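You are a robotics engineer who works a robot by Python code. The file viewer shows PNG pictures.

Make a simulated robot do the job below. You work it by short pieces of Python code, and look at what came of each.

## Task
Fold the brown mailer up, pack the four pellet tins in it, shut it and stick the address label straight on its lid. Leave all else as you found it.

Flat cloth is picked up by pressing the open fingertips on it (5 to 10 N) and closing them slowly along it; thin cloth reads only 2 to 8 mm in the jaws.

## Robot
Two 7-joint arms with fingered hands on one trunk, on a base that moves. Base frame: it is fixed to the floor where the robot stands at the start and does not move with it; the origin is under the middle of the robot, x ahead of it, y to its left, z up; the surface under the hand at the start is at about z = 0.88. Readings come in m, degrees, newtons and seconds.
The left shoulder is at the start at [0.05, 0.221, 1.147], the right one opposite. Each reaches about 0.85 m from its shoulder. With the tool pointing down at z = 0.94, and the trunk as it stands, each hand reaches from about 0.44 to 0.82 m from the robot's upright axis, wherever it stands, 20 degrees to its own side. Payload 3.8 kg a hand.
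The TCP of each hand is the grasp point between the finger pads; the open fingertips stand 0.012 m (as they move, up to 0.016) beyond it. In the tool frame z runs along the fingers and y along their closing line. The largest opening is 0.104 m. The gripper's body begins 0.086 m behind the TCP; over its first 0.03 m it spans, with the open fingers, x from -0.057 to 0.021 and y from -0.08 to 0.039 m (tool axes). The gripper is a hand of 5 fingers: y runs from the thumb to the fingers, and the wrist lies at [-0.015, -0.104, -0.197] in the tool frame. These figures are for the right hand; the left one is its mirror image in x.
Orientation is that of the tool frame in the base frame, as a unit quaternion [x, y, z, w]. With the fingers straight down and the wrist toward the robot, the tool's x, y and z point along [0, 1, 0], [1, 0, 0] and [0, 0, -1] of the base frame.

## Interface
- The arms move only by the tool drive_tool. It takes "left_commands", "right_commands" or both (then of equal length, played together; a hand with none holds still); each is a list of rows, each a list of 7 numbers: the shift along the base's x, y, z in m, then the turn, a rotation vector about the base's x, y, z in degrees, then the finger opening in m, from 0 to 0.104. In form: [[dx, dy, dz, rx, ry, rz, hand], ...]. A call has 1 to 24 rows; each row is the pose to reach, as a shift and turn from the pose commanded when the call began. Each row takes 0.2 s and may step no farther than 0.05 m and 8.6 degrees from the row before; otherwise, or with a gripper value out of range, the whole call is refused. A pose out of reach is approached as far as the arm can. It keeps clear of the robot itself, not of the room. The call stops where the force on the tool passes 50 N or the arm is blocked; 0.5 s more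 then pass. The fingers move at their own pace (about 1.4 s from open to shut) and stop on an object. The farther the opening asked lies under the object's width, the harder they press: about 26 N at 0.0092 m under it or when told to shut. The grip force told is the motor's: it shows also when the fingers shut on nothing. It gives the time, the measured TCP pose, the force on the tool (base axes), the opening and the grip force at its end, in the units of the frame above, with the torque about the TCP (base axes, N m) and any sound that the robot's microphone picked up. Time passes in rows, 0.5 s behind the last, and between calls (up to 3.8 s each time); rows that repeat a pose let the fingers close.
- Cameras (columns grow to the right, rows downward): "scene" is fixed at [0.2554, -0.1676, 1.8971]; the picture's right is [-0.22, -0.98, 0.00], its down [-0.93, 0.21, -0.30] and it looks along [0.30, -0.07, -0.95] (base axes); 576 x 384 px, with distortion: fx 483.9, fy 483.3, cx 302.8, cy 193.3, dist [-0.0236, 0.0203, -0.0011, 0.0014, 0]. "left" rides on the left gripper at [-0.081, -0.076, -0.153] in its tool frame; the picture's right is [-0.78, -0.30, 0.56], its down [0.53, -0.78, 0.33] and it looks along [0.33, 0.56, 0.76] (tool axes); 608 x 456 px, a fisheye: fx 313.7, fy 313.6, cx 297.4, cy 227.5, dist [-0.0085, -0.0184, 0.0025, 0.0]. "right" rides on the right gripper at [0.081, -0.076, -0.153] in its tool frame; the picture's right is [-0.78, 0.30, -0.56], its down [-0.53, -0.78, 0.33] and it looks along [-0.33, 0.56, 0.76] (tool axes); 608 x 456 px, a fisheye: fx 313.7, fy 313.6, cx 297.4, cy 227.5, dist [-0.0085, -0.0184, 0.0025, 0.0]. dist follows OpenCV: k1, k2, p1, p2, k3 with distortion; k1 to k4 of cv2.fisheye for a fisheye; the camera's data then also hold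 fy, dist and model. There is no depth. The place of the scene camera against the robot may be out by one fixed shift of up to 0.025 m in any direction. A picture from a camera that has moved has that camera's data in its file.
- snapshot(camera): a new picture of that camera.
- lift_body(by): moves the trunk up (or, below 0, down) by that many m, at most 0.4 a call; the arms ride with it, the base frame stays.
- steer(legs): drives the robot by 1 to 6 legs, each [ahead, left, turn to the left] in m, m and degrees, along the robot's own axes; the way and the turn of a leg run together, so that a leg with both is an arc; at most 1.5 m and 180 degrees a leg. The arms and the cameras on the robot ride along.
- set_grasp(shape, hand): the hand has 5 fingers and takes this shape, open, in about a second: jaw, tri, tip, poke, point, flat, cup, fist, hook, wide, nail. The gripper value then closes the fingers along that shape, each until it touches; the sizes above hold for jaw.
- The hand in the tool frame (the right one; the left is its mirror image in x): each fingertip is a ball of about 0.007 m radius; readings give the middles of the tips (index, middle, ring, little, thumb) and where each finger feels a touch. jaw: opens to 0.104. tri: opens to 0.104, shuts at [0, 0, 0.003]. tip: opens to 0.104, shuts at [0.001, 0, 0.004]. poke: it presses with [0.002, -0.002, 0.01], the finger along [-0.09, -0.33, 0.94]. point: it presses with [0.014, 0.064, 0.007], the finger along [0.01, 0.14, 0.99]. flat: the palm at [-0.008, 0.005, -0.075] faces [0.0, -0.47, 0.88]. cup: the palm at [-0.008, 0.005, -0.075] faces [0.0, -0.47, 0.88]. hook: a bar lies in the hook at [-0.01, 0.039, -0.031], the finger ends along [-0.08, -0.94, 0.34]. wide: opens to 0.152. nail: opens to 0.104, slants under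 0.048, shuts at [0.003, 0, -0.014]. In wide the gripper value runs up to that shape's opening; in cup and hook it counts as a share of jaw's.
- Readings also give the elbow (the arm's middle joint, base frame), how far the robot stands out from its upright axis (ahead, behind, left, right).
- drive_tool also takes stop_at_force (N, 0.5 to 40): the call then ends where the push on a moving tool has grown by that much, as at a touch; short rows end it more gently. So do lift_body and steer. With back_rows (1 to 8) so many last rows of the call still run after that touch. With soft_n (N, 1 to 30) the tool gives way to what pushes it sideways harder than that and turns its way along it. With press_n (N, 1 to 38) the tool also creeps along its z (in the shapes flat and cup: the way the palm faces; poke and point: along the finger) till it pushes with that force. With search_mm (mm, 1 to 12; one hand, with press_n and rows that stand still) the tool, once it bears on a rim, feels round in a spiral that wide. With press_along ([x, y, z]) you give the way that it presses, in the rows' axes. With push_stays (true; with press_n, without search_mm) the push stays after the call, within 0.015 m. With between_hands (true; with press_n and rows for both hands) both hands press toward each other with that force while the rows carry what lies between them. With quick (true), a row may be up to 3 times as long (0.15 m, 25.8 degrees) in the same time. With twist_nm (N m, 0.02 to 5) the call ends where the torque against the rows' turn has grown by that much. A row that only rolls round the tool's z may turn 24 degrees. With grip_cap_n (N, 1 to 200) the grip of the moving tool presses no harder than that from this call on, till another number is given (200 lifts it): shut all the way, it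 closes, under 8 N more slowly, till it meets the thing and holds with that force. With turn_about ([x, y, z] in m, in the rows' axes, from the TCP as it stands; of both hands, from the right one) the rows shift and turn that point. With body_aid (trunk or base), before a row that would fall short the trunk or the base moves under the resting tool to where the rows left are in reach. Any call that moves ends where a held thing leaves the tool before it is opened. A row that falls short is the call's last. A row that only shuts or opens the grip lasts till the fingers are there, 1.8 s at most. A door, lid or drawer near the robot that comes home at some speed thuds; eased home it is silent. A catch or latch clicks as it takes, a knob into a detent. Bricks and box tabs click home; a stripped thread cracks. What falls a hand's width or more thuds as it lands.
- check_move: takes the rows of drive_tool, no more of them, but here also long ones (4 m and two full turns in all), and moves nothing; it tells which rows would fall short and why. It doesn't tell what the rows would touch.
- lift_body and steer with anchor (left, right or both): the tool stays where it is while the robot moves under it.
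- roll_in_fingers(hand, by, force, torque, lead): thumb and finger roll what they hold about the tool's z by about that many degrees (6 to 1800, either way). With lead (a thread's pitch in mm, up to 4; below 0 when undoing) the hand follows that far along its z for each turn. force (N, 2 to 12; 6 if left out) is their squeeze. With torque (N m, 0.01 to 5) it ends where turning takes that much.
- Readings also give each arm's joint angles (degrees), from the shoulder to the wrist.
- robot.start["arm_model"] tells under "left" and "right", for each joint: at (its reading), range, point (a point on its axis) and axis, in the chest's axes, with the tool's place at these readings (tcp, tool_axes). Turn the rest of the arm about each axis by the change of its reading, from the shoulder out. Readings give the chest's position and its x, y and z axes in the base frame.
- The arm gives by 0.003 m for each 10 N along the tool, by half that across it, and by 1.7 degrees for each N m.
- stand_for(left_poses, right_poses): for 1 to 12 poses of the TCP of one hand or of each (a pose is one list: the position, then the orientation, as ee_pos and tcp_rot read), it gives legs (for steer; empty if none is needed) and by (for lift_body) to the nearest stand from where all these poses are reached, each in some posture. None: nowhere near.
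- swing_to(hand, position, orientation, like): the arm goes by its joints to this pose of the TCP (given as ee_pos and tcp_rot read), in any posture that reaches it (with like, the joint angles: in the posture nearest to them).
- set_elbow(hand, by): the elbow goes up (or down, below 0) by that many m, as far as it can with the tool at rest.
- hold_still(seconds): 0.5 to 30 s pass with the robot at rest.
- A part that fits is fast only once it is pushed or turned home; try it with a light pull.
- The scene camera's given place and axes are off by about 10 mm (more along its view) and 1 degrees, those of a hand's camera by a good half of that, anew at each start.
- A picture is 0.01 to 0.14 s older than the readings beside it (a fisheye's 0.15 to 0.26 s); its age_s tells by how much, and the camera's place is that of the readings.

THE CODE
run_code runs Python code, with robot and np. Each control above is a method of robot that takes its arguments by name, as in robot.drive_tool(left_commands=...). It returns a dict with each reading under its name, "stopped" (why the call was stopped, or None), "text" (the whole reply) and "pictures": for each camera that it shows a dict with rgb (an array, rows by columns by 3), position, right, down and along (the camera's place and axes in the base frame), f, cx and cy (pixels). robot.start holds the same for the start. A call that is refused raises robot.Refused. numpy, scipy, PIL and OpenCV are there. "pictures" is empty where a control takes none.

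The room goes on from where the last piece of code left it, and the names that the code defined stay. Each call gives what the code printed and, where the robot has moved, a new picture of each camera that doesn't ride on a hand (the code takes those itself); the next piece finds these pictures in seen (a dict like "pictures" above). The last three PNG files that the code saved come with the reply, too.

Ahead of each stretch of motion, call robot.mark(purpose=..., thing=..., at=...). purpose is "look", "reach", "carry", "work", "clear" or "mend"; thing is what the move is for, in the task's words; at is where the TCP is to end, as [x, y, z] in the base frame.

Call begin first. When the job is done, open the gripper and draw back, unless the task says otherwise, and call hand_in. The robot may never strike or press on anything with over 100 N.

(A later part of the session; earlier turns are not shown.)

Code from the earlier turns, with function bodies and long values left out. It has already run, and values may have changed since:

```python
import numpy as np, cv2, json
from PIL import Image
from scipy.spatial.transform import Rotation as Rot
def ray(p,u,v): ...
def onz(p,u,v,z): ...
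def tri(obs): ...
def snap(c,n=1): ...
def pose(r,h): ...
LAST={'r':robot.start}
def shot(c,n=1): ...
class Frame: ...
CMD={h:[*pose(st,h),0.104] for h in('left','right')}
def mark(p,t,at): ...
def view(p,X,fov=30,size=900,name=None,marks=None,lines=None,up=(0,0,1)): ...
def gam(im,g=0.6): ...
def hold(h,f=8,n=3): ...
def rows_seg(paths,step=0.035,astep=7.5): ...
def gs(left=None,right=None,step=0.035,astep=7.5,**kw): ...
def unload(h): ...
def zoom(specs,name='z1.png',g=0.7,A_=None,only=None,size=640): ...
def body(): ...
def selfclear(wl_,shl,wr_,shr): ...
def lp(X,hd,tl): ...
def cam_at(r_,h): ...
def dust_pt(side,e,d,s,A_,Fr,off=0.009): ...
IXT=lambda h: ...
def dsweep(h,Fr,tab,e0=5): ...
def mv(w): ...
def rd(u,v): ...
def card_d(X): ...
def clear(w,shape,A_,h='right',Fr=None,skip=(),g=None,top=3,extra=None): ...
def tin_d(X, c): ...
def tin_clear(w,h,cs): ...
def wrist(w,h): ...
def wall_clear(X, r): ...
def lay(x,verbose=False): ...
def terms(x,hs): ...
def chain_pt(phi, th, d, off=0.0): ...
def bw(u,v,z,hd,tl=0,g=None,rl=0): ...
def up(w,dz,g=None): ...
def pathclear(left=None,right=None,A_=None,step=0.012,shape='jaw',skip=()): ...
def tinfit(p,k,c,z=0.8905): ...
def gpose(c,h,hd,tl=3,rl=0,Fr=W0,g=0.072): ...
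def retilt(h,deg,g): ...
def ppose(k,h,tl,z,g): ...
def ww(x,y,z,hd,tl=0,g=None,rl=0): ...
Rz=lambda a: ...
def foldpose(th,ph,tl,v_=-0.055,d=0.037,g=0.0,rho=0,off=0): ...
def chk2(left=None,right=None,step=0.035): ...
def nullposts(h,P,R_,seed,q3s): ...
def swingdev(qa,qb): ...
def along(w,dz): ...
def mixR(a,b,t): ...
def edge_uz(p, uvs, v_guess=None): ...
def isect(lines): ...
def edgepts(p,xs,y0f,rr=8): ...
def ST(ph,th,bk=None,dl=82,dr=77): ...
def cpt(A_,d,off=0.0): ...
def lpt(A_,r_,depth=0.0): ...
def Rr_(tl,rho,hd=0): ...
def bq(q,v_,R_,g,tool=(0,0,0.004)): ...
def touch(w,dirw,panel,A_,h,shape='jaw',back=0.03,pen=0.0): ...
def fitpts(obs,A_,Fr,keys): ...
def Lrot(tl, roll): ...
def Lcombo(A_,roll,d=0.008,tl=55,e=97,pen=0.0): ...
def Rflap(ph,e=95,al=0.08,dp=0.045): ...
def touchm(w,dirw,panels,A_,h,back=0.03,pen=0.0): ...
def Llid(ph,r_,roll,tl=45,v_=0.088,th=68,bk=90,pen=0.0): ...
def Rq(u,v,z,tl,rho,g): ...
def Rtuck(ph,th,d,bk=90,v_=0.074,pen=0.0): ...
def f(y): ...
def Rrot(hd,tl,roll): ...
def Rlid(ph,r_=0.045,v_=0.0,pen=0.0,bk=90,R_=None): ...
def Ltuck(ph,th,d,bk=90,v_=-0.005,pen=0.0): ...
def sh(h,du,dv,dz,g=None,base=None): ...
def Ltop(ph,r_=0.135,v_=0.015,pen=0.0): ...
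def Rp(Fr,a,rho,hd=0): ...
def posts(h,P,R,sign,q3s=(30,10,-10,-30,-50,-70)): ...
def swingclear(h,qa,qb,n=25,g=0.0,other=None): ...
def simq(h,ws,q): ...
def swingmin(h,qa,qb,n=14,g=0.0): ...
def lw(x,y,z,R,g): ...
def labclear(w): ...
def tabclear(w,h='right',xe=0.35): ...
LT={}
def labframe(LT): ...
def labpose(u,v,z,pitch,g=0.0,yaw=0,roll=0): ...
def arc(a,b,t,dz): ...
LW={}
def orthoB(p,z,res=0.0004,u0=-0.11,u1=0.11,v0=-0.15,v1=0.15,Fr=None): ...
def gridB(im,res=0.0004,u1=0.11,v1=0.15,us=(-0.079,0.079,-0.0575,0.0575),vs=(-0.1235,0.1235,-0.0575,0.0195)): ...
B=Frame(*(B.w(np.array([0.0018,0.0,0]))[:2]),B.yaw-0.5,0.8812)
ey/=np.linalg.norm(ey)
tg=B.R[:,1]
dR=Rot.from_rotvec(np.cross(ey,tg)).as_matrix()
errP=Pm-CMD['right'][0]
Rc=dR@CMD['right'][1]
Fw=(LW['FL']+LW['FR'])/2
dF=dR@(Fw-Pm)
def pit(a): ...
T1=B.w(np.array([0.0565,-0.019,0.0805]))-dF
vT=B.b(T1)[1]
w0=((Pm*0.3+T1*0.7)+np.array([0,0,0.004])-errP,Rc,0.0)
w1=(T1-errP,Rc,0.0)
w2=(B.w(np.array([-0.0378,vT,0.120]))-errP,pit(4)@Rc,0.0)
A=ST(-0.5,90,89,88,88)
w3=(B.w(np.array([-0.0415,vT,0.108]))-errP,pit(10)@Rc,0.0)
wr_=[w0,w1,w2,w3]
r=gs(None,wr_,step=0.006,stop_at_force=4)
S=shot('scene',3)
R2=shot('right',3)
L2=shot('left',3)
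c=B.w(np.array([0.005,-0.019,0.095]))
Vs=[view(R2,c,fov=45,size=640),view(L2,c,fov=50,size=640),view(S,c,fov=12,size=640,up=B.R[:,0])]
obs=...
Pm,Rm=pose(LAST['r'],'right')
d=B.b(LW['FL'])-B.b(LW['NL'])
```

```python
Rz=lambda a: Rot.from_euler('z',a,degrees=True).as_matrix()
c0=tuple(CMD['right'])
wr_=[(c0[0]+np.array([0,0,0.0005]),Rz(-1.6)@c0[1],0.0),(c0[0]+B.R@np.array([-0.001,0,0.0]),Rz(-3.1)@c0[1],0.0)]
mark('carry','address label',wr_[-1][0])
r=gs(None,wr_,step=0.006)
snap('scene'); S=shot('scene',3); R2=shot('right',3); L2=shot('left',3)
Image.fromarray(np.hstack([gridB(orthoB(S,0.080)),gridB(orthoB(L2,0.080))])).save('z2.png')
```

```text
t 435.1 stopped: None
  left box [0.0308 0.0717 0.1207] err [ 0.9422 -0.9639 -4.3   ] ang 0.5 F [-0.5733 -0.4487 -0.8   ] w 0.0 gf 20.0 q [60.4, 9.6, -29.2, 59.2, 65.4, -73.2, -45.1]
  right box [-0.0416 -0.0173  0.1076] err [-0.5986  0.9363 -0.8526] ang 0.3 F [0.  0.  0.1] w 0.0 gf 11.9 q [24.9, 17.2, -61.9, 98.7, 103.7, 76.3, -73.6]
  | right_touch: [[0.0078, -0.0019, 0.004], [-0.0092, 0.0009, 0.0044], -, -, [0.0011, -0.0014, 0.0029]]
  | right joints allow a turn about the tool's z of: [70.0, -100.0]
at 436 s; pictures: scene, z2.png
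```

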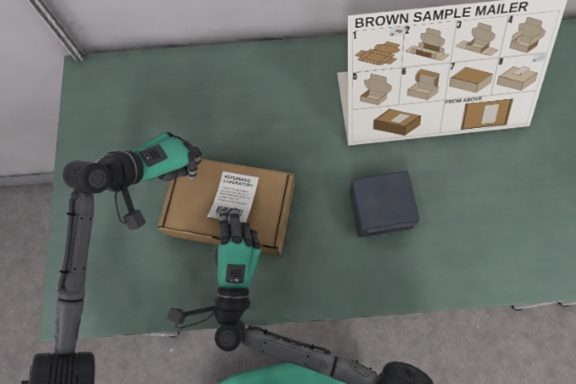

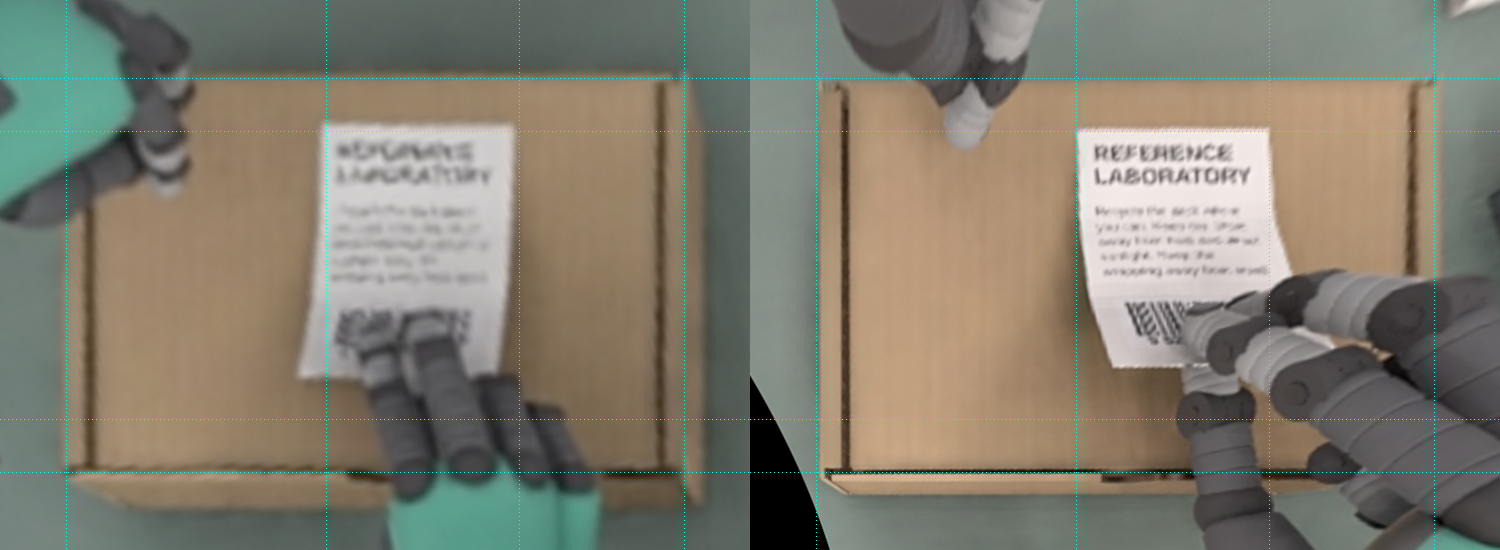

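```python
eL=B.R.T@(np.array(LAST['r']['left_ee_pos'])-CMD['left'][0]); print(eL.round(4))
def lb(u,v,z,hd=-25,tl=0): return bw(u-eL[0],v-eL[1],z-eL[2],hd,tl,0.0)
wl_=[lb(0.040,0.02,0.120,-33,5),lb(0.045,-0.017,0.110,-25,0),lb(0.045,-0.021,0.102),lb(0.045,-0.021,0.0945)]
pathclear(wl_,None,A,step=0.006); print(chk2(wl_,None)); simq('left',wl_,np.array(LAST['r']['left_joint angles']))
sc=min(selfclear(w,'jaw',tuple(CMD['right']),'jaw') for w in rows_seg({'left':wl_},0.006)['left']); print(sc)
if sc[0]>20:
    mark('work','address label',wl_[-1][0])
    r=gs(wl_,None,step=[0.026,0.02,0.01,0.008])
    r=hold('left',6,4)
    print([l for l in r['text'].split('\n') if 'touch' in l or 'sound' in l])
    snap('scene'); S=shot('scene',3); R2=shot('right',3); L2=shot('left',3)
    Image.fromarray(np.hstack([gridB(orthoB(S,0.080)),gridB(orthoB(L2,0.080))])).save('z2.png')
    c=B.w(np.array([0.01,-0.019,0.09]))
    zoom([(R2,c,45),(L2,c,60)],'z1.png',size=800)
```

```text
[ 0.0012 -0.0005 -0.0043]
left 20 [(7, 'lid', 'tip1', 19), (19, 'back', 'tip2', 19), (50, 'dustL', 'tip2', 0), (51, 'inL', 'tip2', 0), (51, 'topL', 'tip2', 0), (57, 'sideL', 'tip2', 0), (64, 'earBL', 'tip2', 2)]
self (36, 'thumb', 'tip0', 19)
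every row is in reach
[ 0.641 -0.057  1.006] [ 61.   5. -36.  65.  51. -72. -22.] 0.0000 [0.31 0.2  1.1 ]
[ 0.632 -0.093  0.995] [ 63.  -0. -41.  62.  42. -73.  -9.] 0.0000 [0.31 0.18 1.1 ]
[ 0.631 -0.097  0.987] [ 62.  -0. -41.  62.  42. -72.  -9.] 0.0000 [0.31 0.17 1.1 ]
[ 0.631 -0.097  0.98 ] [ 62.  -0. -41.  62.  42. -72.  -9.] 0.0000 [0.31 0.17 1.1 ]
(36, 'thumb', 'tip0')
t 440.2 stopped: None
  left box [ 0.0461 -0.0213  0.0963] err [ 1.8755 -1.7141 -2.5   ] ang 0.3 F [ 0.4256  0.2808 -0.9   ] w 0.0 gf 19.9 q [61.8, -0.5, -41.3, 60.6, 41.9, -71.0, -9.3]
  right box [-0.0415 -0.0174  0.1076] err [-0.4986  0.7363 -0.8526] ang 0.3 F [-0.3156 -0.0202 -0.6   ] w 0.0 gf 12.0 q [24.9, 17.2, -61.9, 98.7, 103.7, 76.3, -73.7]
  | right_touch: [[0.0068, -0.001, 0.0031], [-0.0104, -0.0002, 0.0025], -, -, [-0.001, -0.0012, 0.0034]]
  | left joints allow a turn about the tool's z of: [30.0, -90.0]
t 441.5 stopped: None
  left box [ 0.0469 -0.0215  0.093 ] err [ 2.5755 -2.1141 -5.8   ] ang 0.4 F [ 0.7294 -0.999   5.5   ] w 0.0 gf 19.9 q [61.6, -0.7, -41.3, 60.1, 42.0, -70.4, -9.7]
  right box [-0.0403 -0.0193  0.1077] err [-0.0986 -1.4637 -0.7526] ang 0.3 F [0.333  0.2431 0.4   ] w 0.0 gf 12.7 q [24.9, 17.2, -61.9, 98.6, 103.7, 76.3, -73.6]
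  | left_mean force: [0.49, -0.48, 3.75]
  | left_still pressing with: 6
  | right_mean force: [0.42, -0.26, 0.05]
  | right_touch: [[0.0066, -0.0024, 0.0029], [-0.0102, 0.0011, 0.0026], -, -, [0.0002, -0.0012, 0.003]]
  | left joints allow a turn about the tool's z of: [30.0, -90.0]
['right_touch: [[0.0066, -0.0024, 0.0029], [-0.0102, 0.0011, 0.0026], -, -, [0.0002, -0.0012, 0.003]]']
at 442 s; pictures: scene, z2.png, z1.png
```

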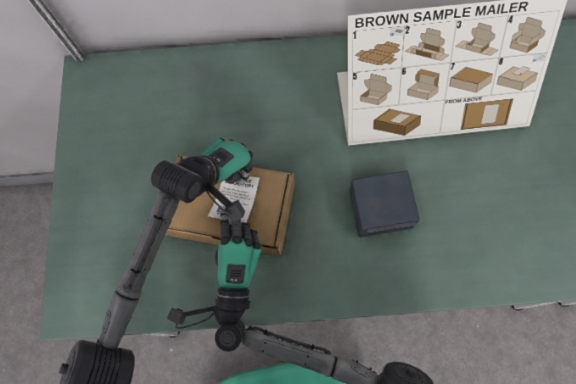

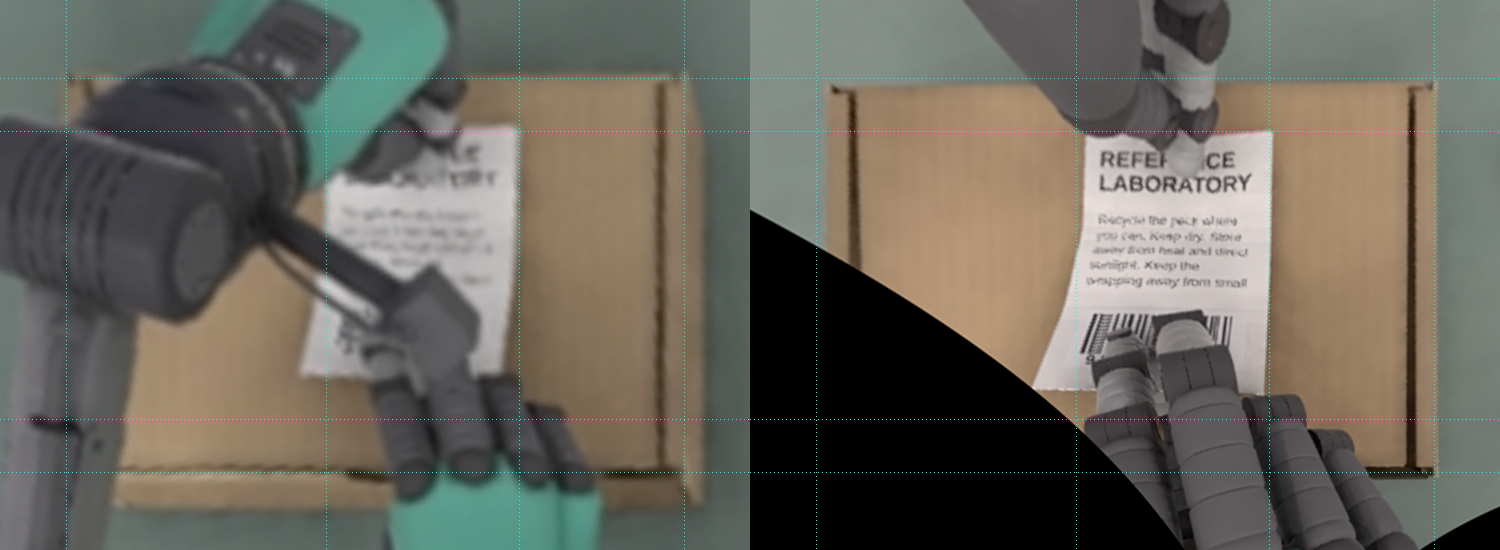

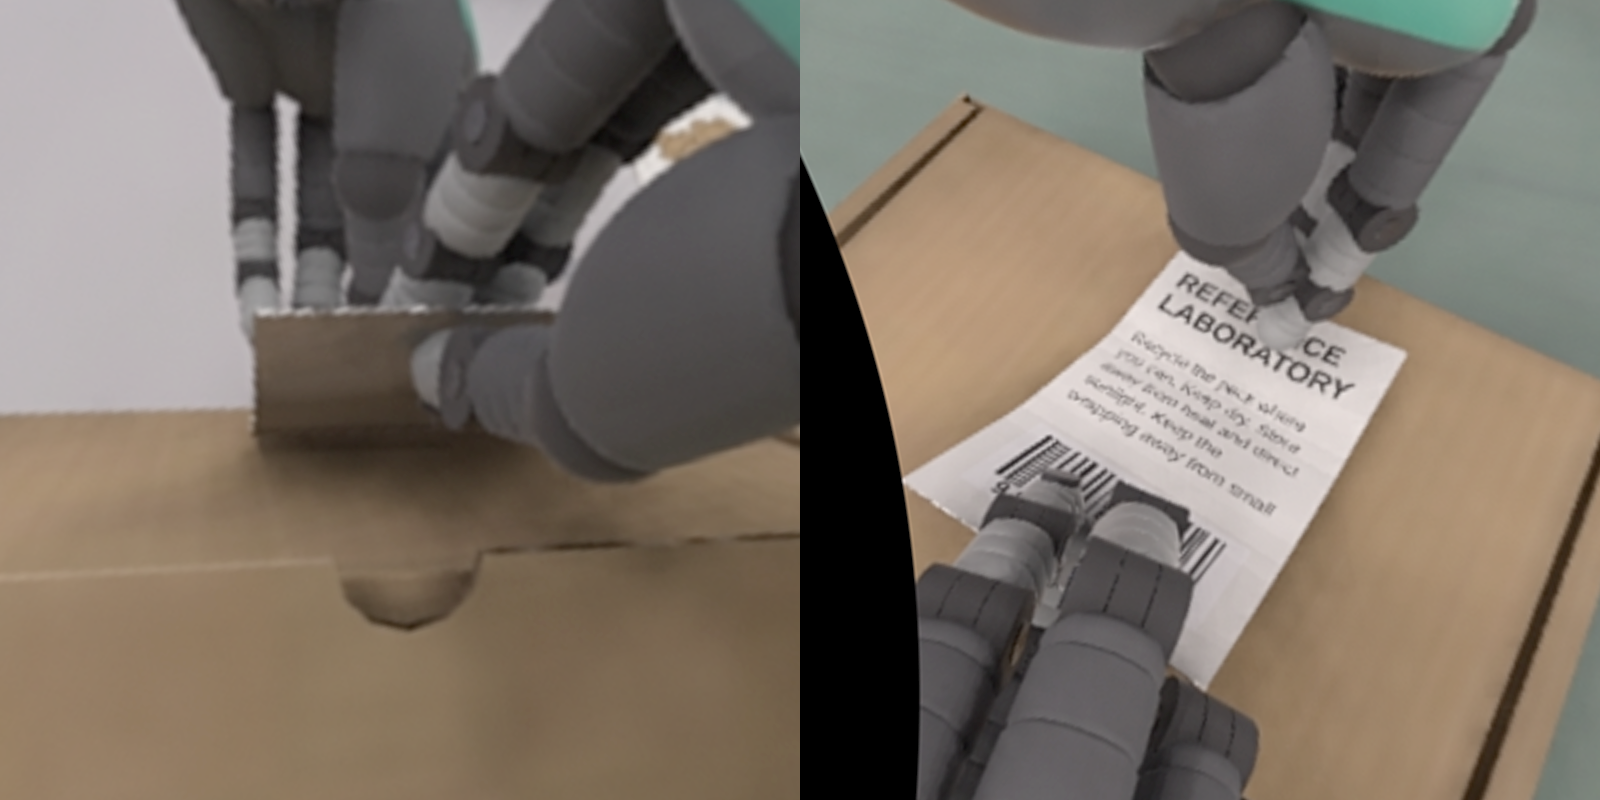

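```python
c0=tuple(CMD['right'])
def rs(du,dz,g,dp=0,dv=0): return (c0[0]+B.R@np.array([du,dv,dz]),pit(dp)@c0[1],g)
b0=B.b(c0[0]); print(b0.round(4))
du=-0.0965-b0[0]; dz=0.054-b0[2]
wr_=[rs(0,0.002,0.010),rs(-0.001,0.004,0.012),rs(-0.025,0.006,0.012),rs(-0.058,0.0,0.010,2),rs(-0.066,-0.03,0.004,5),rs(du-0.004,dz+0.004,0.0,7),rs(du,dz,0.0,7)]
pathclear(None,wr_,A,step=0.005); print(chk2(None,wr_)); simq('right',wr_,np.array(LAST['r']['right_joint angles']))
print([clear(w,'jaw',A,'right',B,top=1)[0] for w in wr_]); print(min(tabclear(w,xe=0.33) for w in wr_))
for v_ in (-0.008,-0.04): print(selfclear(lb(-0.05,v_,0.09),'jaw',wr_[-1],'jaw'))
```

```text
[-0.0407 -0.0179  0.1085]
right 28 [(0, 'front', 'tip1', 27), (5, 'lid', 'thumb', 0), (5, 'tuck', 'tip1', 27), (19, 'table', 'body', 27), (41, 'inR', 'fing3', 27), (41, 'topR', 'fing3', 27), (55, 'dustR', 'tip3', 0)]
self (32, 'thumb', 'tip0', 1)
every row is in reach
[ 0.553 -0.062  0.992] [ 25.  17. -62.  99. 104.  76. -74.] 0.0000 [ 0.16 -0.31  0.97]
[ 0.552 -0.062  0.994] [ 25.  17. -62. 100. 104.  76. -75.] 0.0000 [ 0.16 -0.31  0.97]
[ 0.53  -0.053  0.996] [ 23.  17. -63. 102. 103.  78. -76.] 0.0000 [ 0.15 -0.31  0.97]
[ 0.499 -0.041  0.99 ] [ 20.  16. -65. 105. 101.  81. -79.] 0.0000 [ 0.14 -0.3   0.96]
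[ 0.492 -0.038  0.96 ] [ 18.  16. -66. 103. 102.  82. -76.] 0.0000 [ 0.13 -0.3   0.96]
[ 0.498 -0.04   0.939] [ 18.  15. -65. 100. 103.  81. -74.] 0.0000 [ 0.13 -0.3   0.96]
[ 0.502 -0.041  0.935] [ 18.  15. -65.  99. 104.  80. -73.] 0.0000 [ 0.13 -0.3   0.96]
[(5, 'front', 'thumb'), (7, 'front', 'thumb'), (12, 'front', 'thtip'), (21, 'front', 'thtip'), (10, 'front', 'tip1'), (4, 'front', 'tip1'), (0, 'front', 'tip1')]
(29, 'body')
(25, 'thtip', 'tip0')
(17, 'thumb', 'fing0')
at 442 s; pictures: scene
```

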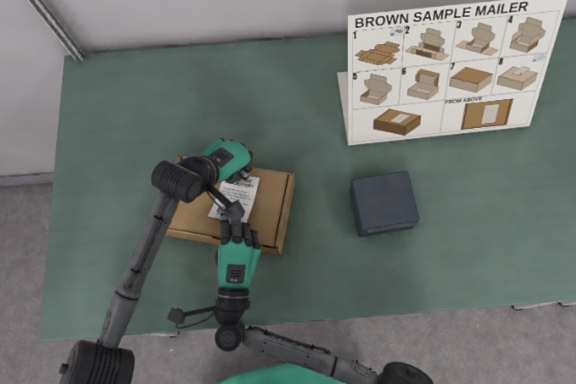

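```python
dz=0.050-b0[2]; du=-0.0975-b0[0]
wr_=[rs(0,0.002,0.010),rs(-0.001,0.004,0.012),rs(-0.025,0.006,0.012),rs(-0.058,0.0,0.010,2,-0.003),rs(-0.067,-0.03,0.004,5,-0.008),rs(du-0.005,dz+0.004,0.0,8,-0.012),rs(du,dz,0.0,8,-0.012)]
print(min(tabclear(w,xe=0.33) for w in wr_),[selfclear(lb(-0.05,v_,0.09),'jaw',wr_[-1],'jaw') for v_ in (-0.008,-0.04)])
mark('clear','address label',wr_[3][0])
r=gs(None,wr_,step=[0.01,0.01,0.013,0.018,0.018,0.014,0.005])
print([l for l in r['text'].split('\n') if 'touch' in l or 'sound' in l])
snap('scene'); S=shot('scene',3); R2=shot('right',3); L2=shot('left',3)
Image.fromarray(np.hstack([gridB(orthoB(S,0.080)),gridB(orthoB(L2,0.080))])).save('z2.png')
c=B.w(np.array([-0.01,-0.019,0.08]))
zoom([(R2,B.w(np.array([-0.08,-0.019,0.07])),45),(L2,c,65)],'z1.png',size=800)
```

```text
(30, 'body') [(33, 'thtip', 'tip0'), (20, 'thumb', 'fing0')]
t 444.9 stopped: None
  left box [ 0.0411 -0.0221  0.0922] err [-5.7  1.6 -0.8] ang 0.2 F [1.3522 0.657  4.9   ] w 0.0 gf 20.5 q [61.2, -0.7, -41.4, 59.8, 41.9, -70.0, -9.9]
  right box [-0.1074 -0.0283  0.0682] err [-8.5832  5.1957 18.2   ] ang 2.9 F [-14.4471  -0.0382  31.    ] w 0.0111 gf 5.2 q [17.7, 17.6, -66.0, 102.7, 102.1, 81.4, -73.2]
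  | left_still pressing with: 6
  | right_touch: [[0.0071, 0.0122, 0.0096], [-0.0094, 0.0233, 0.0138], -, -, [0.0015, -0.0037, -0.0059]]
  | right joints allow a turn about the tool's z of: [80.0, -100.0]
['right_touch: [[0.0071, 0.0122, 0.0096], [-0.0094, 0.0233, 0.0138], -, -, [0.0015, -0.0037, -0.0059]]']
at 445 s; pictures: scene, z2.png, z1.png
```

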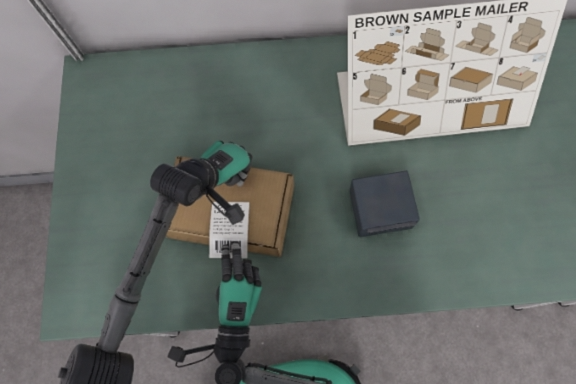

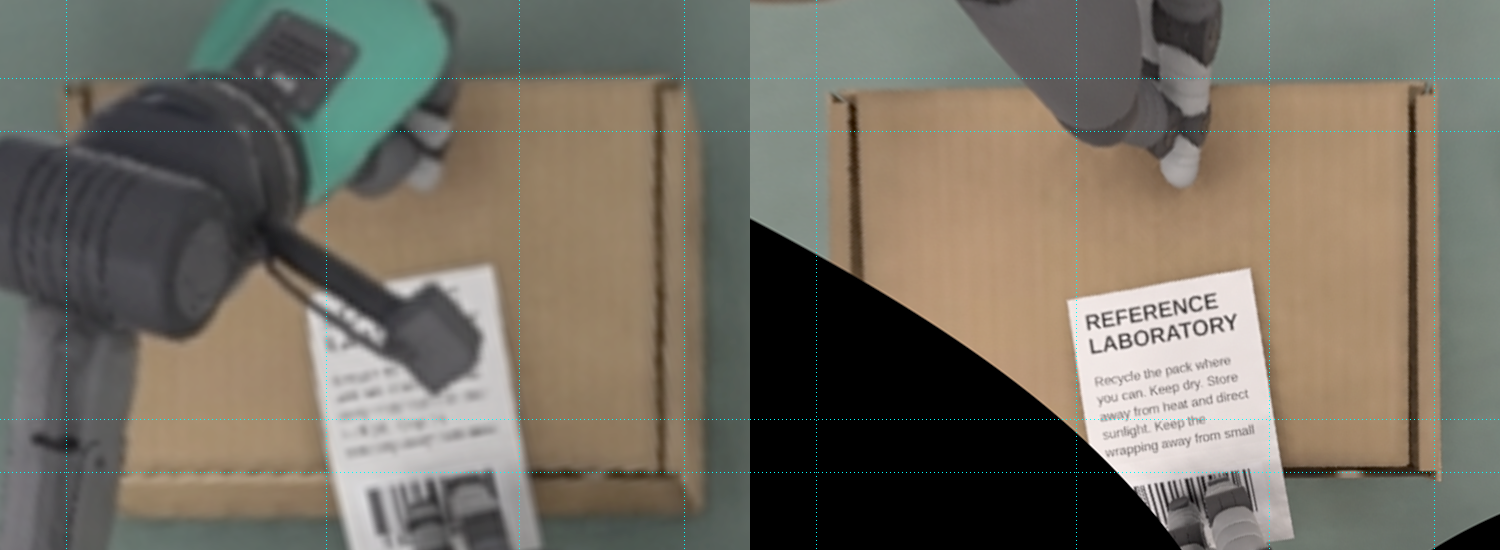

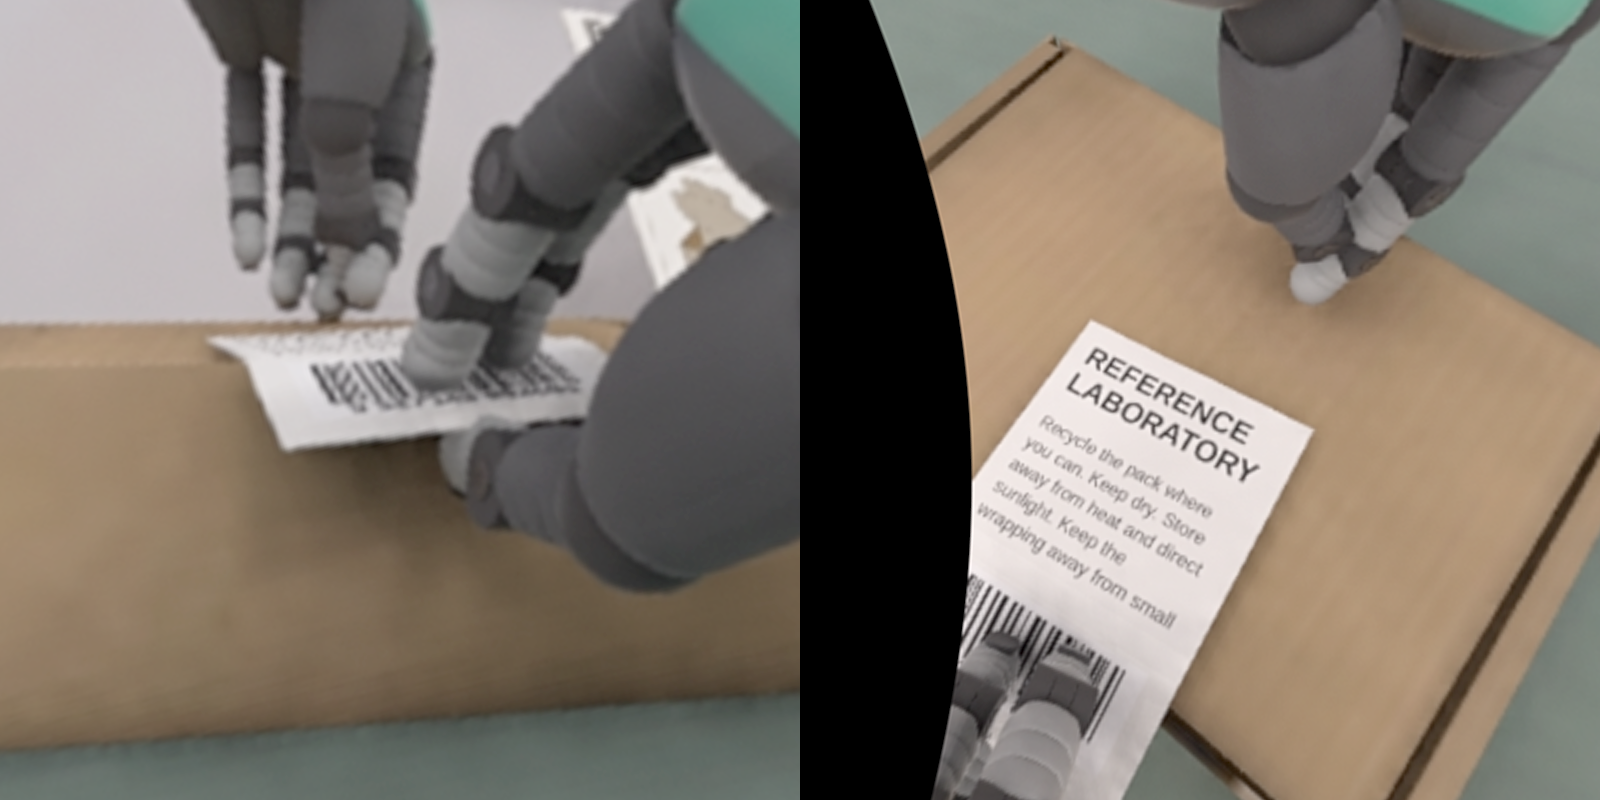

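```python
Pm,Rm=pose(LAST['r'],'right')
print([B.b(Pm+Rm@np.array(t)).round(4) for t in ([0.0071,0.0122,0.0096],[-0.0094,0.0233,0.0138],[0.0015,-0.0037,-0.0059])], LAST['r']['right_fingertips'])
Rr0=CMD['right'][1]
wr_=[(B.w(np.array([-0.1015,-0.030,0.066])),Rr0,0.0),(B.w(np.array([-0.1015,-0.030,0.078])),pit(-3)@Rr0,0.0),(B.w(np.array([-0.1005,-0.030,0.088])),pit(-7)@Rr0,0.0)]
mark('mend','address label',wr_[-1][0])
r=gs(None,wr_,step=[0.009,0.004,0.004])
print(r['right_fingertips'],[l for l in r['text'].split('\n') if 'touch' in l or 'sound' in l])
snap('scene'); S=shot('scene',3); R2=shot('right',3); L2=shot('left',3)
Image.fromarray(np.hstack([gridB(orthoB(S,0.080,u0=-0.14)),gridB(orthoB(L2,0.080,u0=-0.14))])).save('z2.png')
Vs=zoom([(R2,B.w(np.array([-0.08,-0.019,0.08])),45),(L2,B.w(np.array([-0.045,-0.019,0.08])),65)],'z1.png',size=800)
```

```text
[array([-0.0942, -0.0212,  0.0763]), array([-0.0824, -0.0376,  0.0788]), array([-0.1145, -0.0279,  0.0682])] [[0.0099, 0.0117, 0.0049], [-0.0057, 0.023, 0.0058], [-0.0254, -0.0069, -0.061], [-0.0362, -0.0076, -0.0662], [-0.0001, -0.0052, 0.0004]]
t 447.0 stopped: None
  left box [ 0.0444 -0.0229  0.093 ] err [-2.9 -0.4  0. ] ang 0.2 F [-2.5392 -0.9232  6.7   ] w 0.0 gf 19.7 q [61.3, -0.6, -41.3, 60.3, 41.9, -70.4, -9.7]
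  right box [-0.1001 -0.0295  0.0891] err [0.5293 0.3479 1.1   ] ang 0.1 F [-0.9788 -1.045   0.    ] w 0.0064 gf 11.5 q [19.4, 18.5, -67.0, 103.6, 99.5, 82.4, -74.1]
  | left_still pressing with: 6
  | right_touch: [[0.0069, 0.0011, 0.0013], [-0.0097, 0.0031, 0.0024], -, -, [0.0005, 0.0022, 0.0013]]
  | right joints allow a turn about the tool's z of: [80.0, -100.0]
[[0.0075, 0.0059, 0.0033], [-0.0089, 0.0074, 0.0035], [-0.0248, -0.0052, -0.0641], [-0.0367, -0.0051, -0.0692], [0.0007, -0.0034, 0.0009]] ['right_touch: [[0.0069, 0.0011, 0.0013], [-0.0097, 0.0031, 0.0024], -, -, [0.0005, 0.0022, 0.0013]]']
at 447 s; pictures: scene, z2.png, z1.png
```

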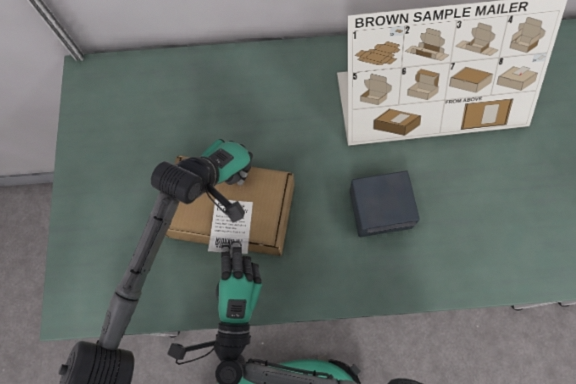

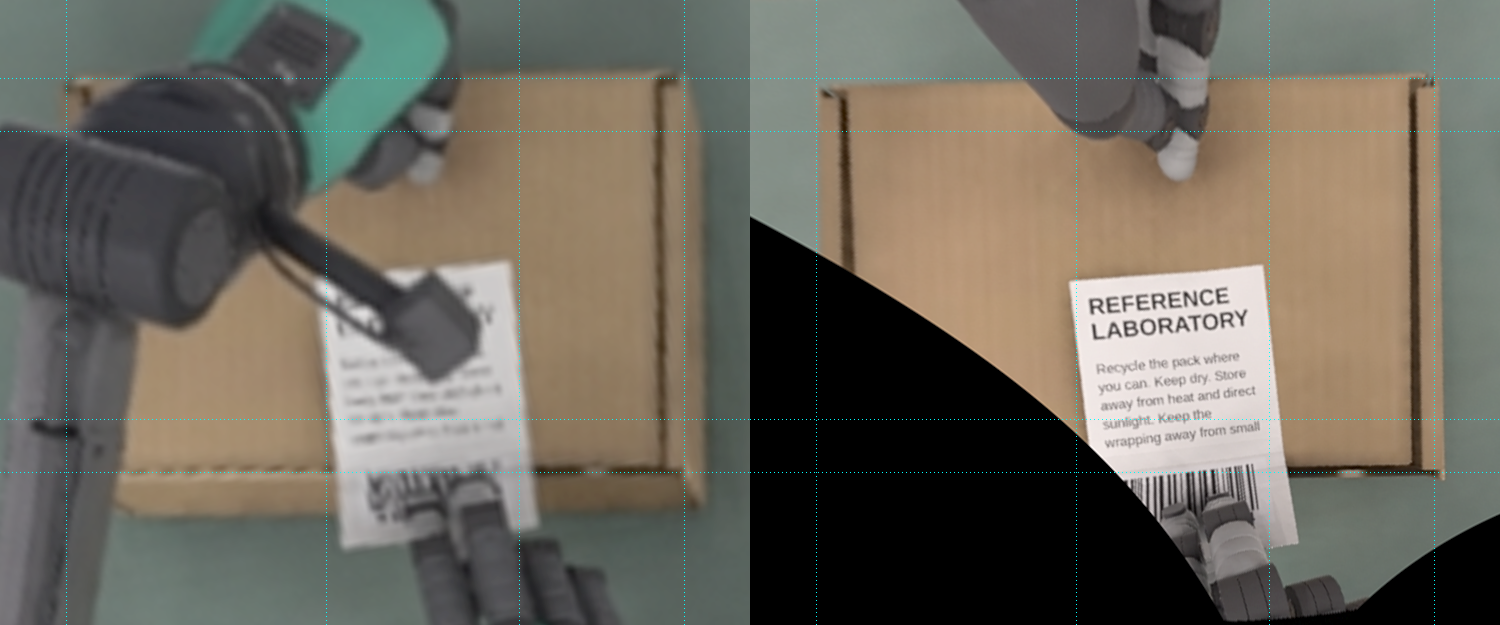

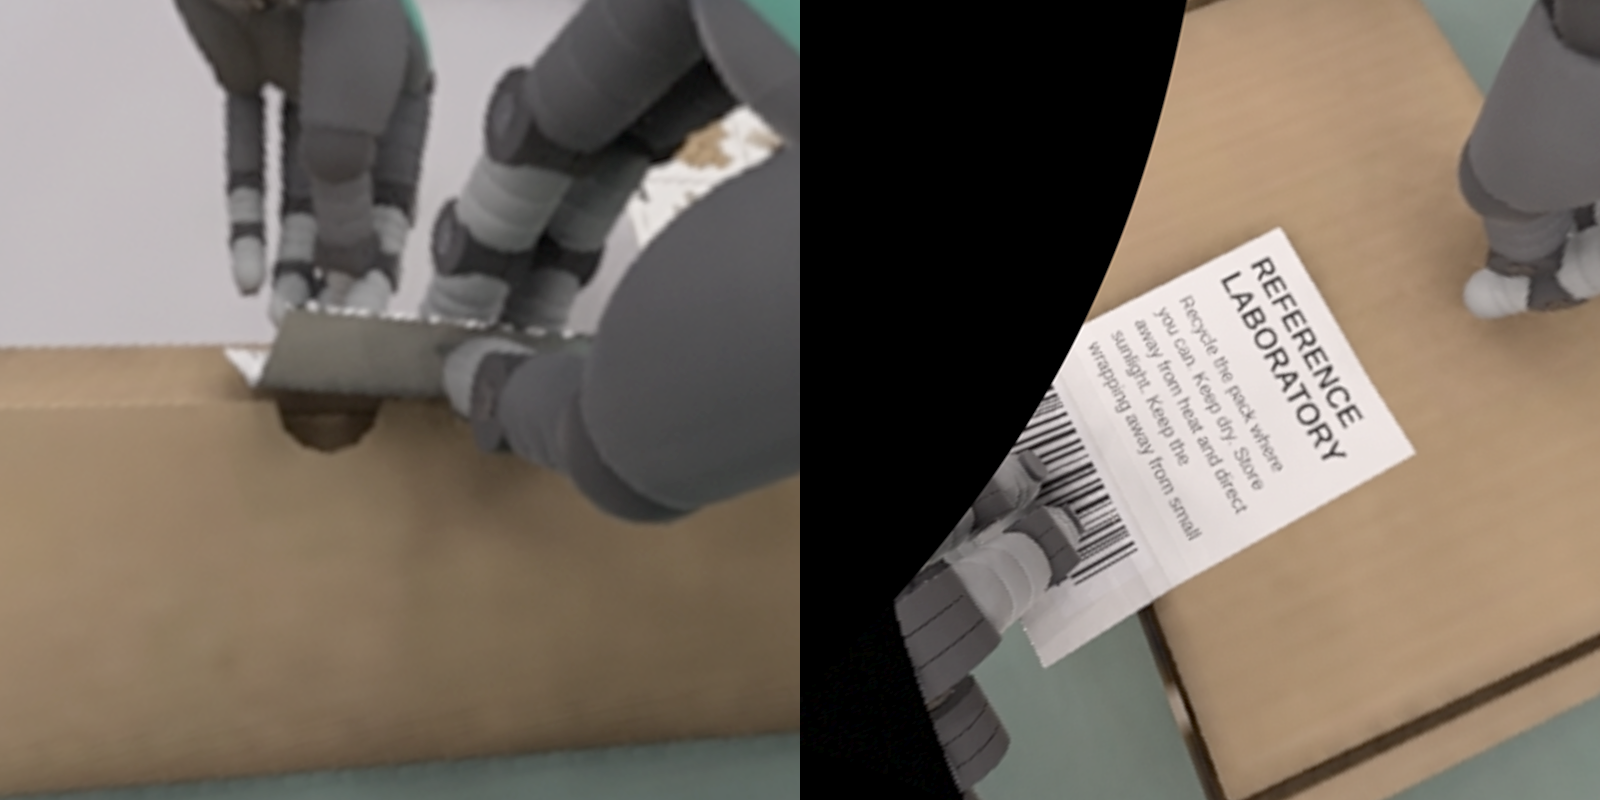

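```python
Bo=B; B=Frame(*(B.w(np.array([-0.0008,0.0,0]))[:2]),B.yaw+1.15,0.8812)
unload('left')
c0=tuple(CMD['right']); cl=tuple(CMD['left'])
Rt=Rz(-3.6)@c0[1]
print('tool z now',c0[1][:,2].round(3),'earlier good pose z',(Rz(-3.1)@pit(10)@Rc)[:,2].round(3),'angle between',np.degrees(Rot.from_matrix(Rt@(Rz(-3.1)@pit(10)@Rc).T).as_rotvec()@B.R).round(1))
wr_=[(B.w(np.array([-0.097,-0.027,0.108])),c0[1],0.0),(B.w(np.array([-0.075,-0.024,0.120])),mixR(c0[1],Rt,0.5),0.0),(B.w(np.array([-0.046,-0.0205,0.116])),Rt,0.0),(B.w(np.array([-0.0395,-0.020,0.1085])),Rt,0.0)]
wl_=[up(cl,0.016),bw(0.042,0.02,0.124,-32,5,0.0),bw(0.037,0.055,0.124,-40,9,0.0),bw(0.036,0.060,0.124,-41,10,0.0)]
pathclear(wl_,wr_,A,step=0.006); print(chk2(wl_,wr_))
mark('mend','address label',wr_[-1][0])
r=gs(wl_,wr_,step=[0.008,0.016,0.016,0.006])
print(r['right_fingertips'],[l for l in r['text'].split('\n') if 'touch' in l or 'sound' in l])
snap('scene'); S=shot('scene',3); R2=shot('right',3); L2=shot('left',3)
Image.fromarray(np.hstack([gridB(orthoB(S,0.080)),gridB(orthoB(L2,0.080))])).save('z2.png')
c=B.w(np.array([0.005,-0.019,0.095]))
Vs=[view(R2,c,fov=45,size=640),view(L2,c,fov=50,size=640),view(S,c,fov=12,size=640,up=B.R[:,0])]
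Image.fromarray(np.hstack([V['im'] for V in Vs])).save('z1.png')
```

```text
tool z now [ 0.918 -0.076 -0.388] earlier good pose z [ 0.924 -0.079 -0.374] angle between [ 0.3  1.  -3.6]
left 20 [(1, 'lid', 'tip1', 0), (14, 'back', 'tip2', 0), (52, 'dustL', 'tip2', 19), (54, 'inL', 'tip2', 19), (54, 'topL', 'tip2', 19), (60, 'earBL', 'tip2', 19), (61, 'sideL', 'tip2', 18)]
right 20 [(6, 'lid', 'thumb', 19), (7, 'front', 'thumb', 19), (7, 'tuck', 'thumb', 19), (36, 'table', 'body', 0), (44, 'inR', 'tip3', 0), (44, 'topR', 'tip3', 0), (50, 'dustR', 'tip3', 19)]
self (76, 'body', 'fing0', 9)
every row is in reach
t 449.7 stopped: None
  left box [0.0373 0.0623 0.1224] err [ 2.0943  1.7    -1.6   ] ang 0.4 F [-0.5961 -0.1211  0.4   ] w 0.0 gf 19.7 q [59.8, 9.0, -30.8, 62.0, 60.4, -71.8, -37.4]
  right box [-0.0388 -0.0202  0.1085] err [ 0.6075 -0.4838  0.    ] ang 0.1 F [ 0.2087  0.294  -0.2   ] w 0.0034 gf 11.8 q [25.1, 15.1, -61.6, 97.6, 104.1, 79.6, -75.6]
  | right_touch: [[0.0076, 0.0015, 0.0022], [-0.0087, 0.0029, 0.0032], -, -, [0.0009, 0.0017, 0.002]]
  | left joints allow a turn about the tool's z of: [30.0, -140.0]
  | right joints allow a turn about the tool's z of: [60.0, -100.0]
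[[0.0075, 0.0059, 0.0033], [-0.008, 0.0091, 0.0049], [-0.0252, -0.0042, -0.065], [-0.0378, -0.005, -0.071], [0.0007, -0.0034, 0.0009]] ['right_touch: [[0.0076, 0.0015, 0.0022], [-0.0087, 0.0029, 0.0032], -, -, [0.0009, 0.0017, 0.002]]']
at 450 s; pictures: scene, z2.png, z1.png
```

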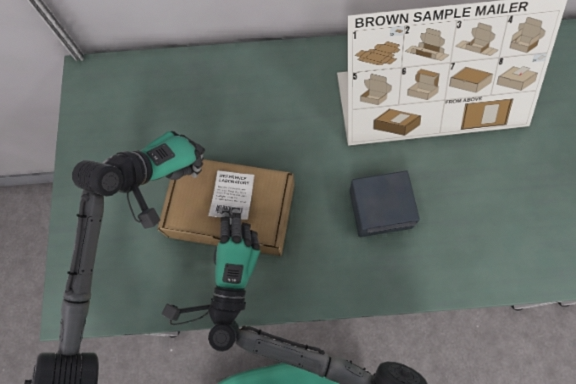

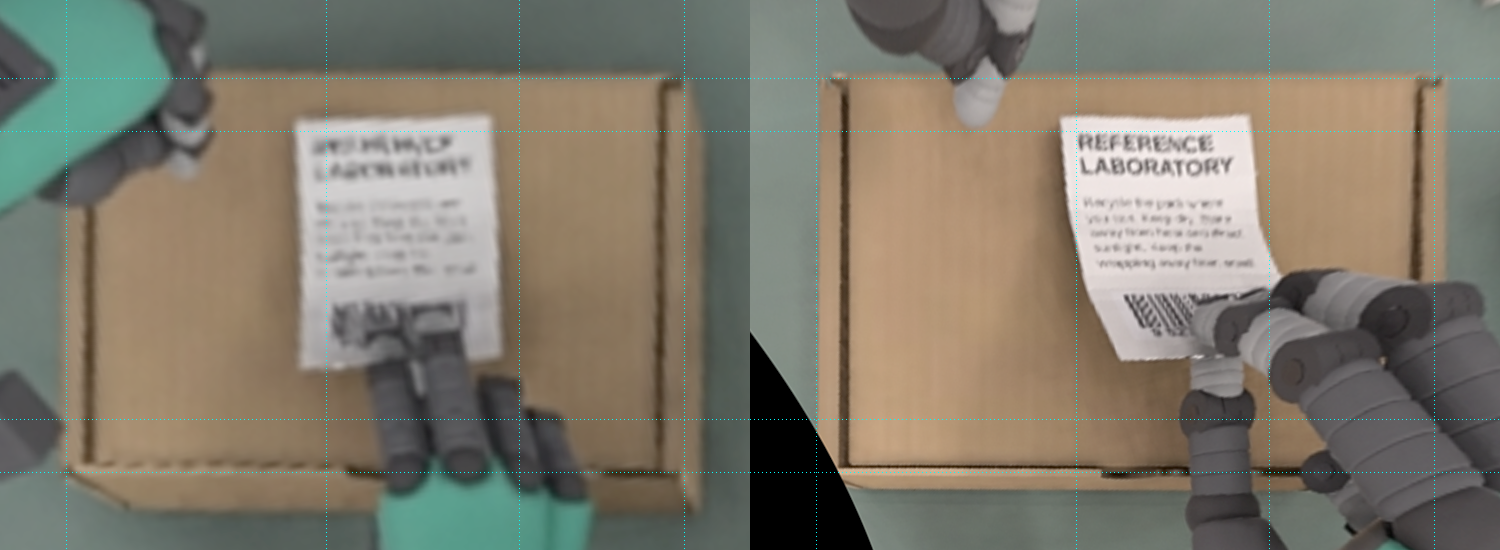

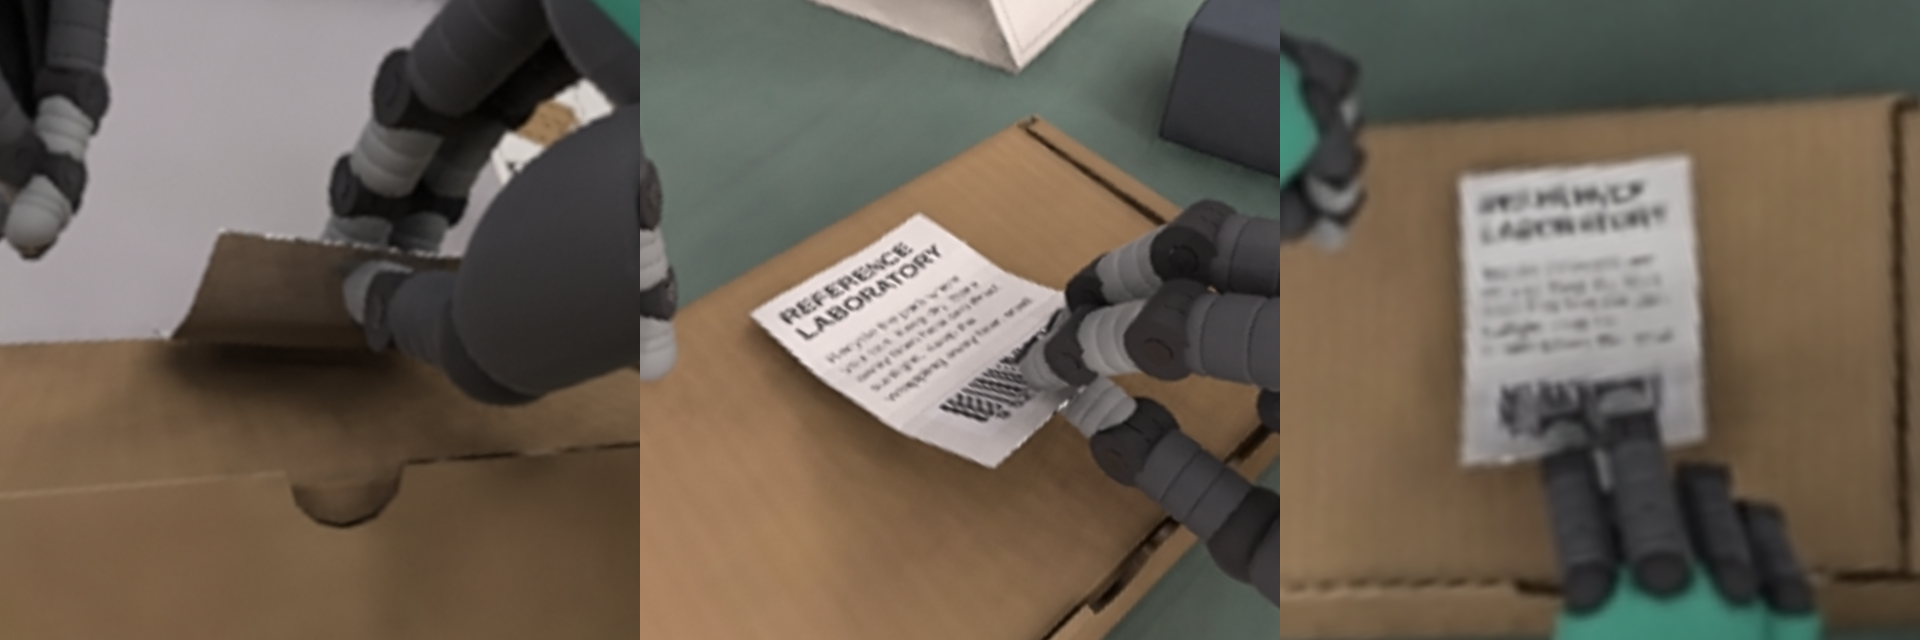

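```python
obs={'FL':[(Vs[0],165,334),(Vs[1],111,314),(Vs[2],179,177)],'FR':[(Vs[1],279,213),(Vs[2],409,155)],'NL':[(Vs[0],222,232),(Vs[1],354,467),(Vs[2],182,466)]}
for k,o in obs.items():
    X,e=tri(o); LW[k]=X; X2,_=tri(o[-2:]); print(k,B.b(X).round(4),np.round(e,4),B.b(X2).round(4))
FLs,_=tri(obs['FL'][-2:]); ey=FLs-LW['FR']; ey/=np.linalg.norm(ey); print('ey',(B.R.T@ey).round(4),'corr',np.degrees(B.R.T@np.cross(ey,B.R[:,1])).round(2))
d=B.b(FLs)-B.b(tri(obs['NL'][-2:])[0]); print(d.round(4),'perp check',d@(B.R.T@ey))
```

```text
FL [0.0586 0.0267 0.0854] [0.004  0.0005 0.004 ] [0.0574 0.0286 0.0881]
FR [ 0.0622 -0.0471  0.083 ] [0.0009 0.0009] [ 0.0622 -0.0471  0.083 ]
NL [-0.048   0.0172  0.1221] [0.0016 0.0005 0.0019] [-0.0489  0.0181  0.1261]
ey [-0.0635  0.9957  0.0671] corr [-3.85  0.   -3.64]
[ 0.1063  0.0105 -0.038 ] perp check 0.0011307329453580054
at 450 s; pictures: none, as the robot has not moved
```

```python
def lineplane(V,a,b):
    n=np.cross(ray(V,*a)[1],ray(V,*b)[1]); return n/np.linalg.norm(n)
def dirfrom(ls):
    N=np.array([lineplane(*l) for l in ls]); d=np.linalg.svd(N)[2][-1]; d=B.R.T@d; d*=np.sign(d[1]); return d.round(4),'yaw %.1f roll %.1f'%(np.degrees(np.arctan2(-d[0],d[1])),np.degrees(np.arcsin(d[2])))
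c=B.w(np.array([-0.02,-0.019,0.10]))
W_=[view(R2,c,fov=36,size=900),view(L2,B.w(np.array([0.005,-0.019,0.095])),fov=42,size=900)]
Image.fromarray(np.hstack([gam(V['rgb'],0.55) for V in W_])).save('z1.png')
print('near',dirfrom([(Vs[0],(222,232),(470,258)),(Vs[2],(182,466),(425,441))]))
print('near+L',dirfrom([(Vs[0],(222,232),(470,258)),(Vs[2],(182,466),(425,441)),(Vs[1],(354,467),(427,403))]))
print('far',dirfrom([(Vs[1],(111,314),(279,213)),(Vs[2],(179,177),(409,155))]))
```

```text
near (array([-0.0835,  0.9907,  0.1078]), 'yaw 4.8 roll 6.2')
near+L (array([-0.0752,  0.9912,  0.1085]), 'yaw 4.3 roll 6.2')
far (array([-0.0428,  0.9986,  0.0306]), 'yaw 2.5 roll 1.8')
at 450 s; pictures: z1.png
```

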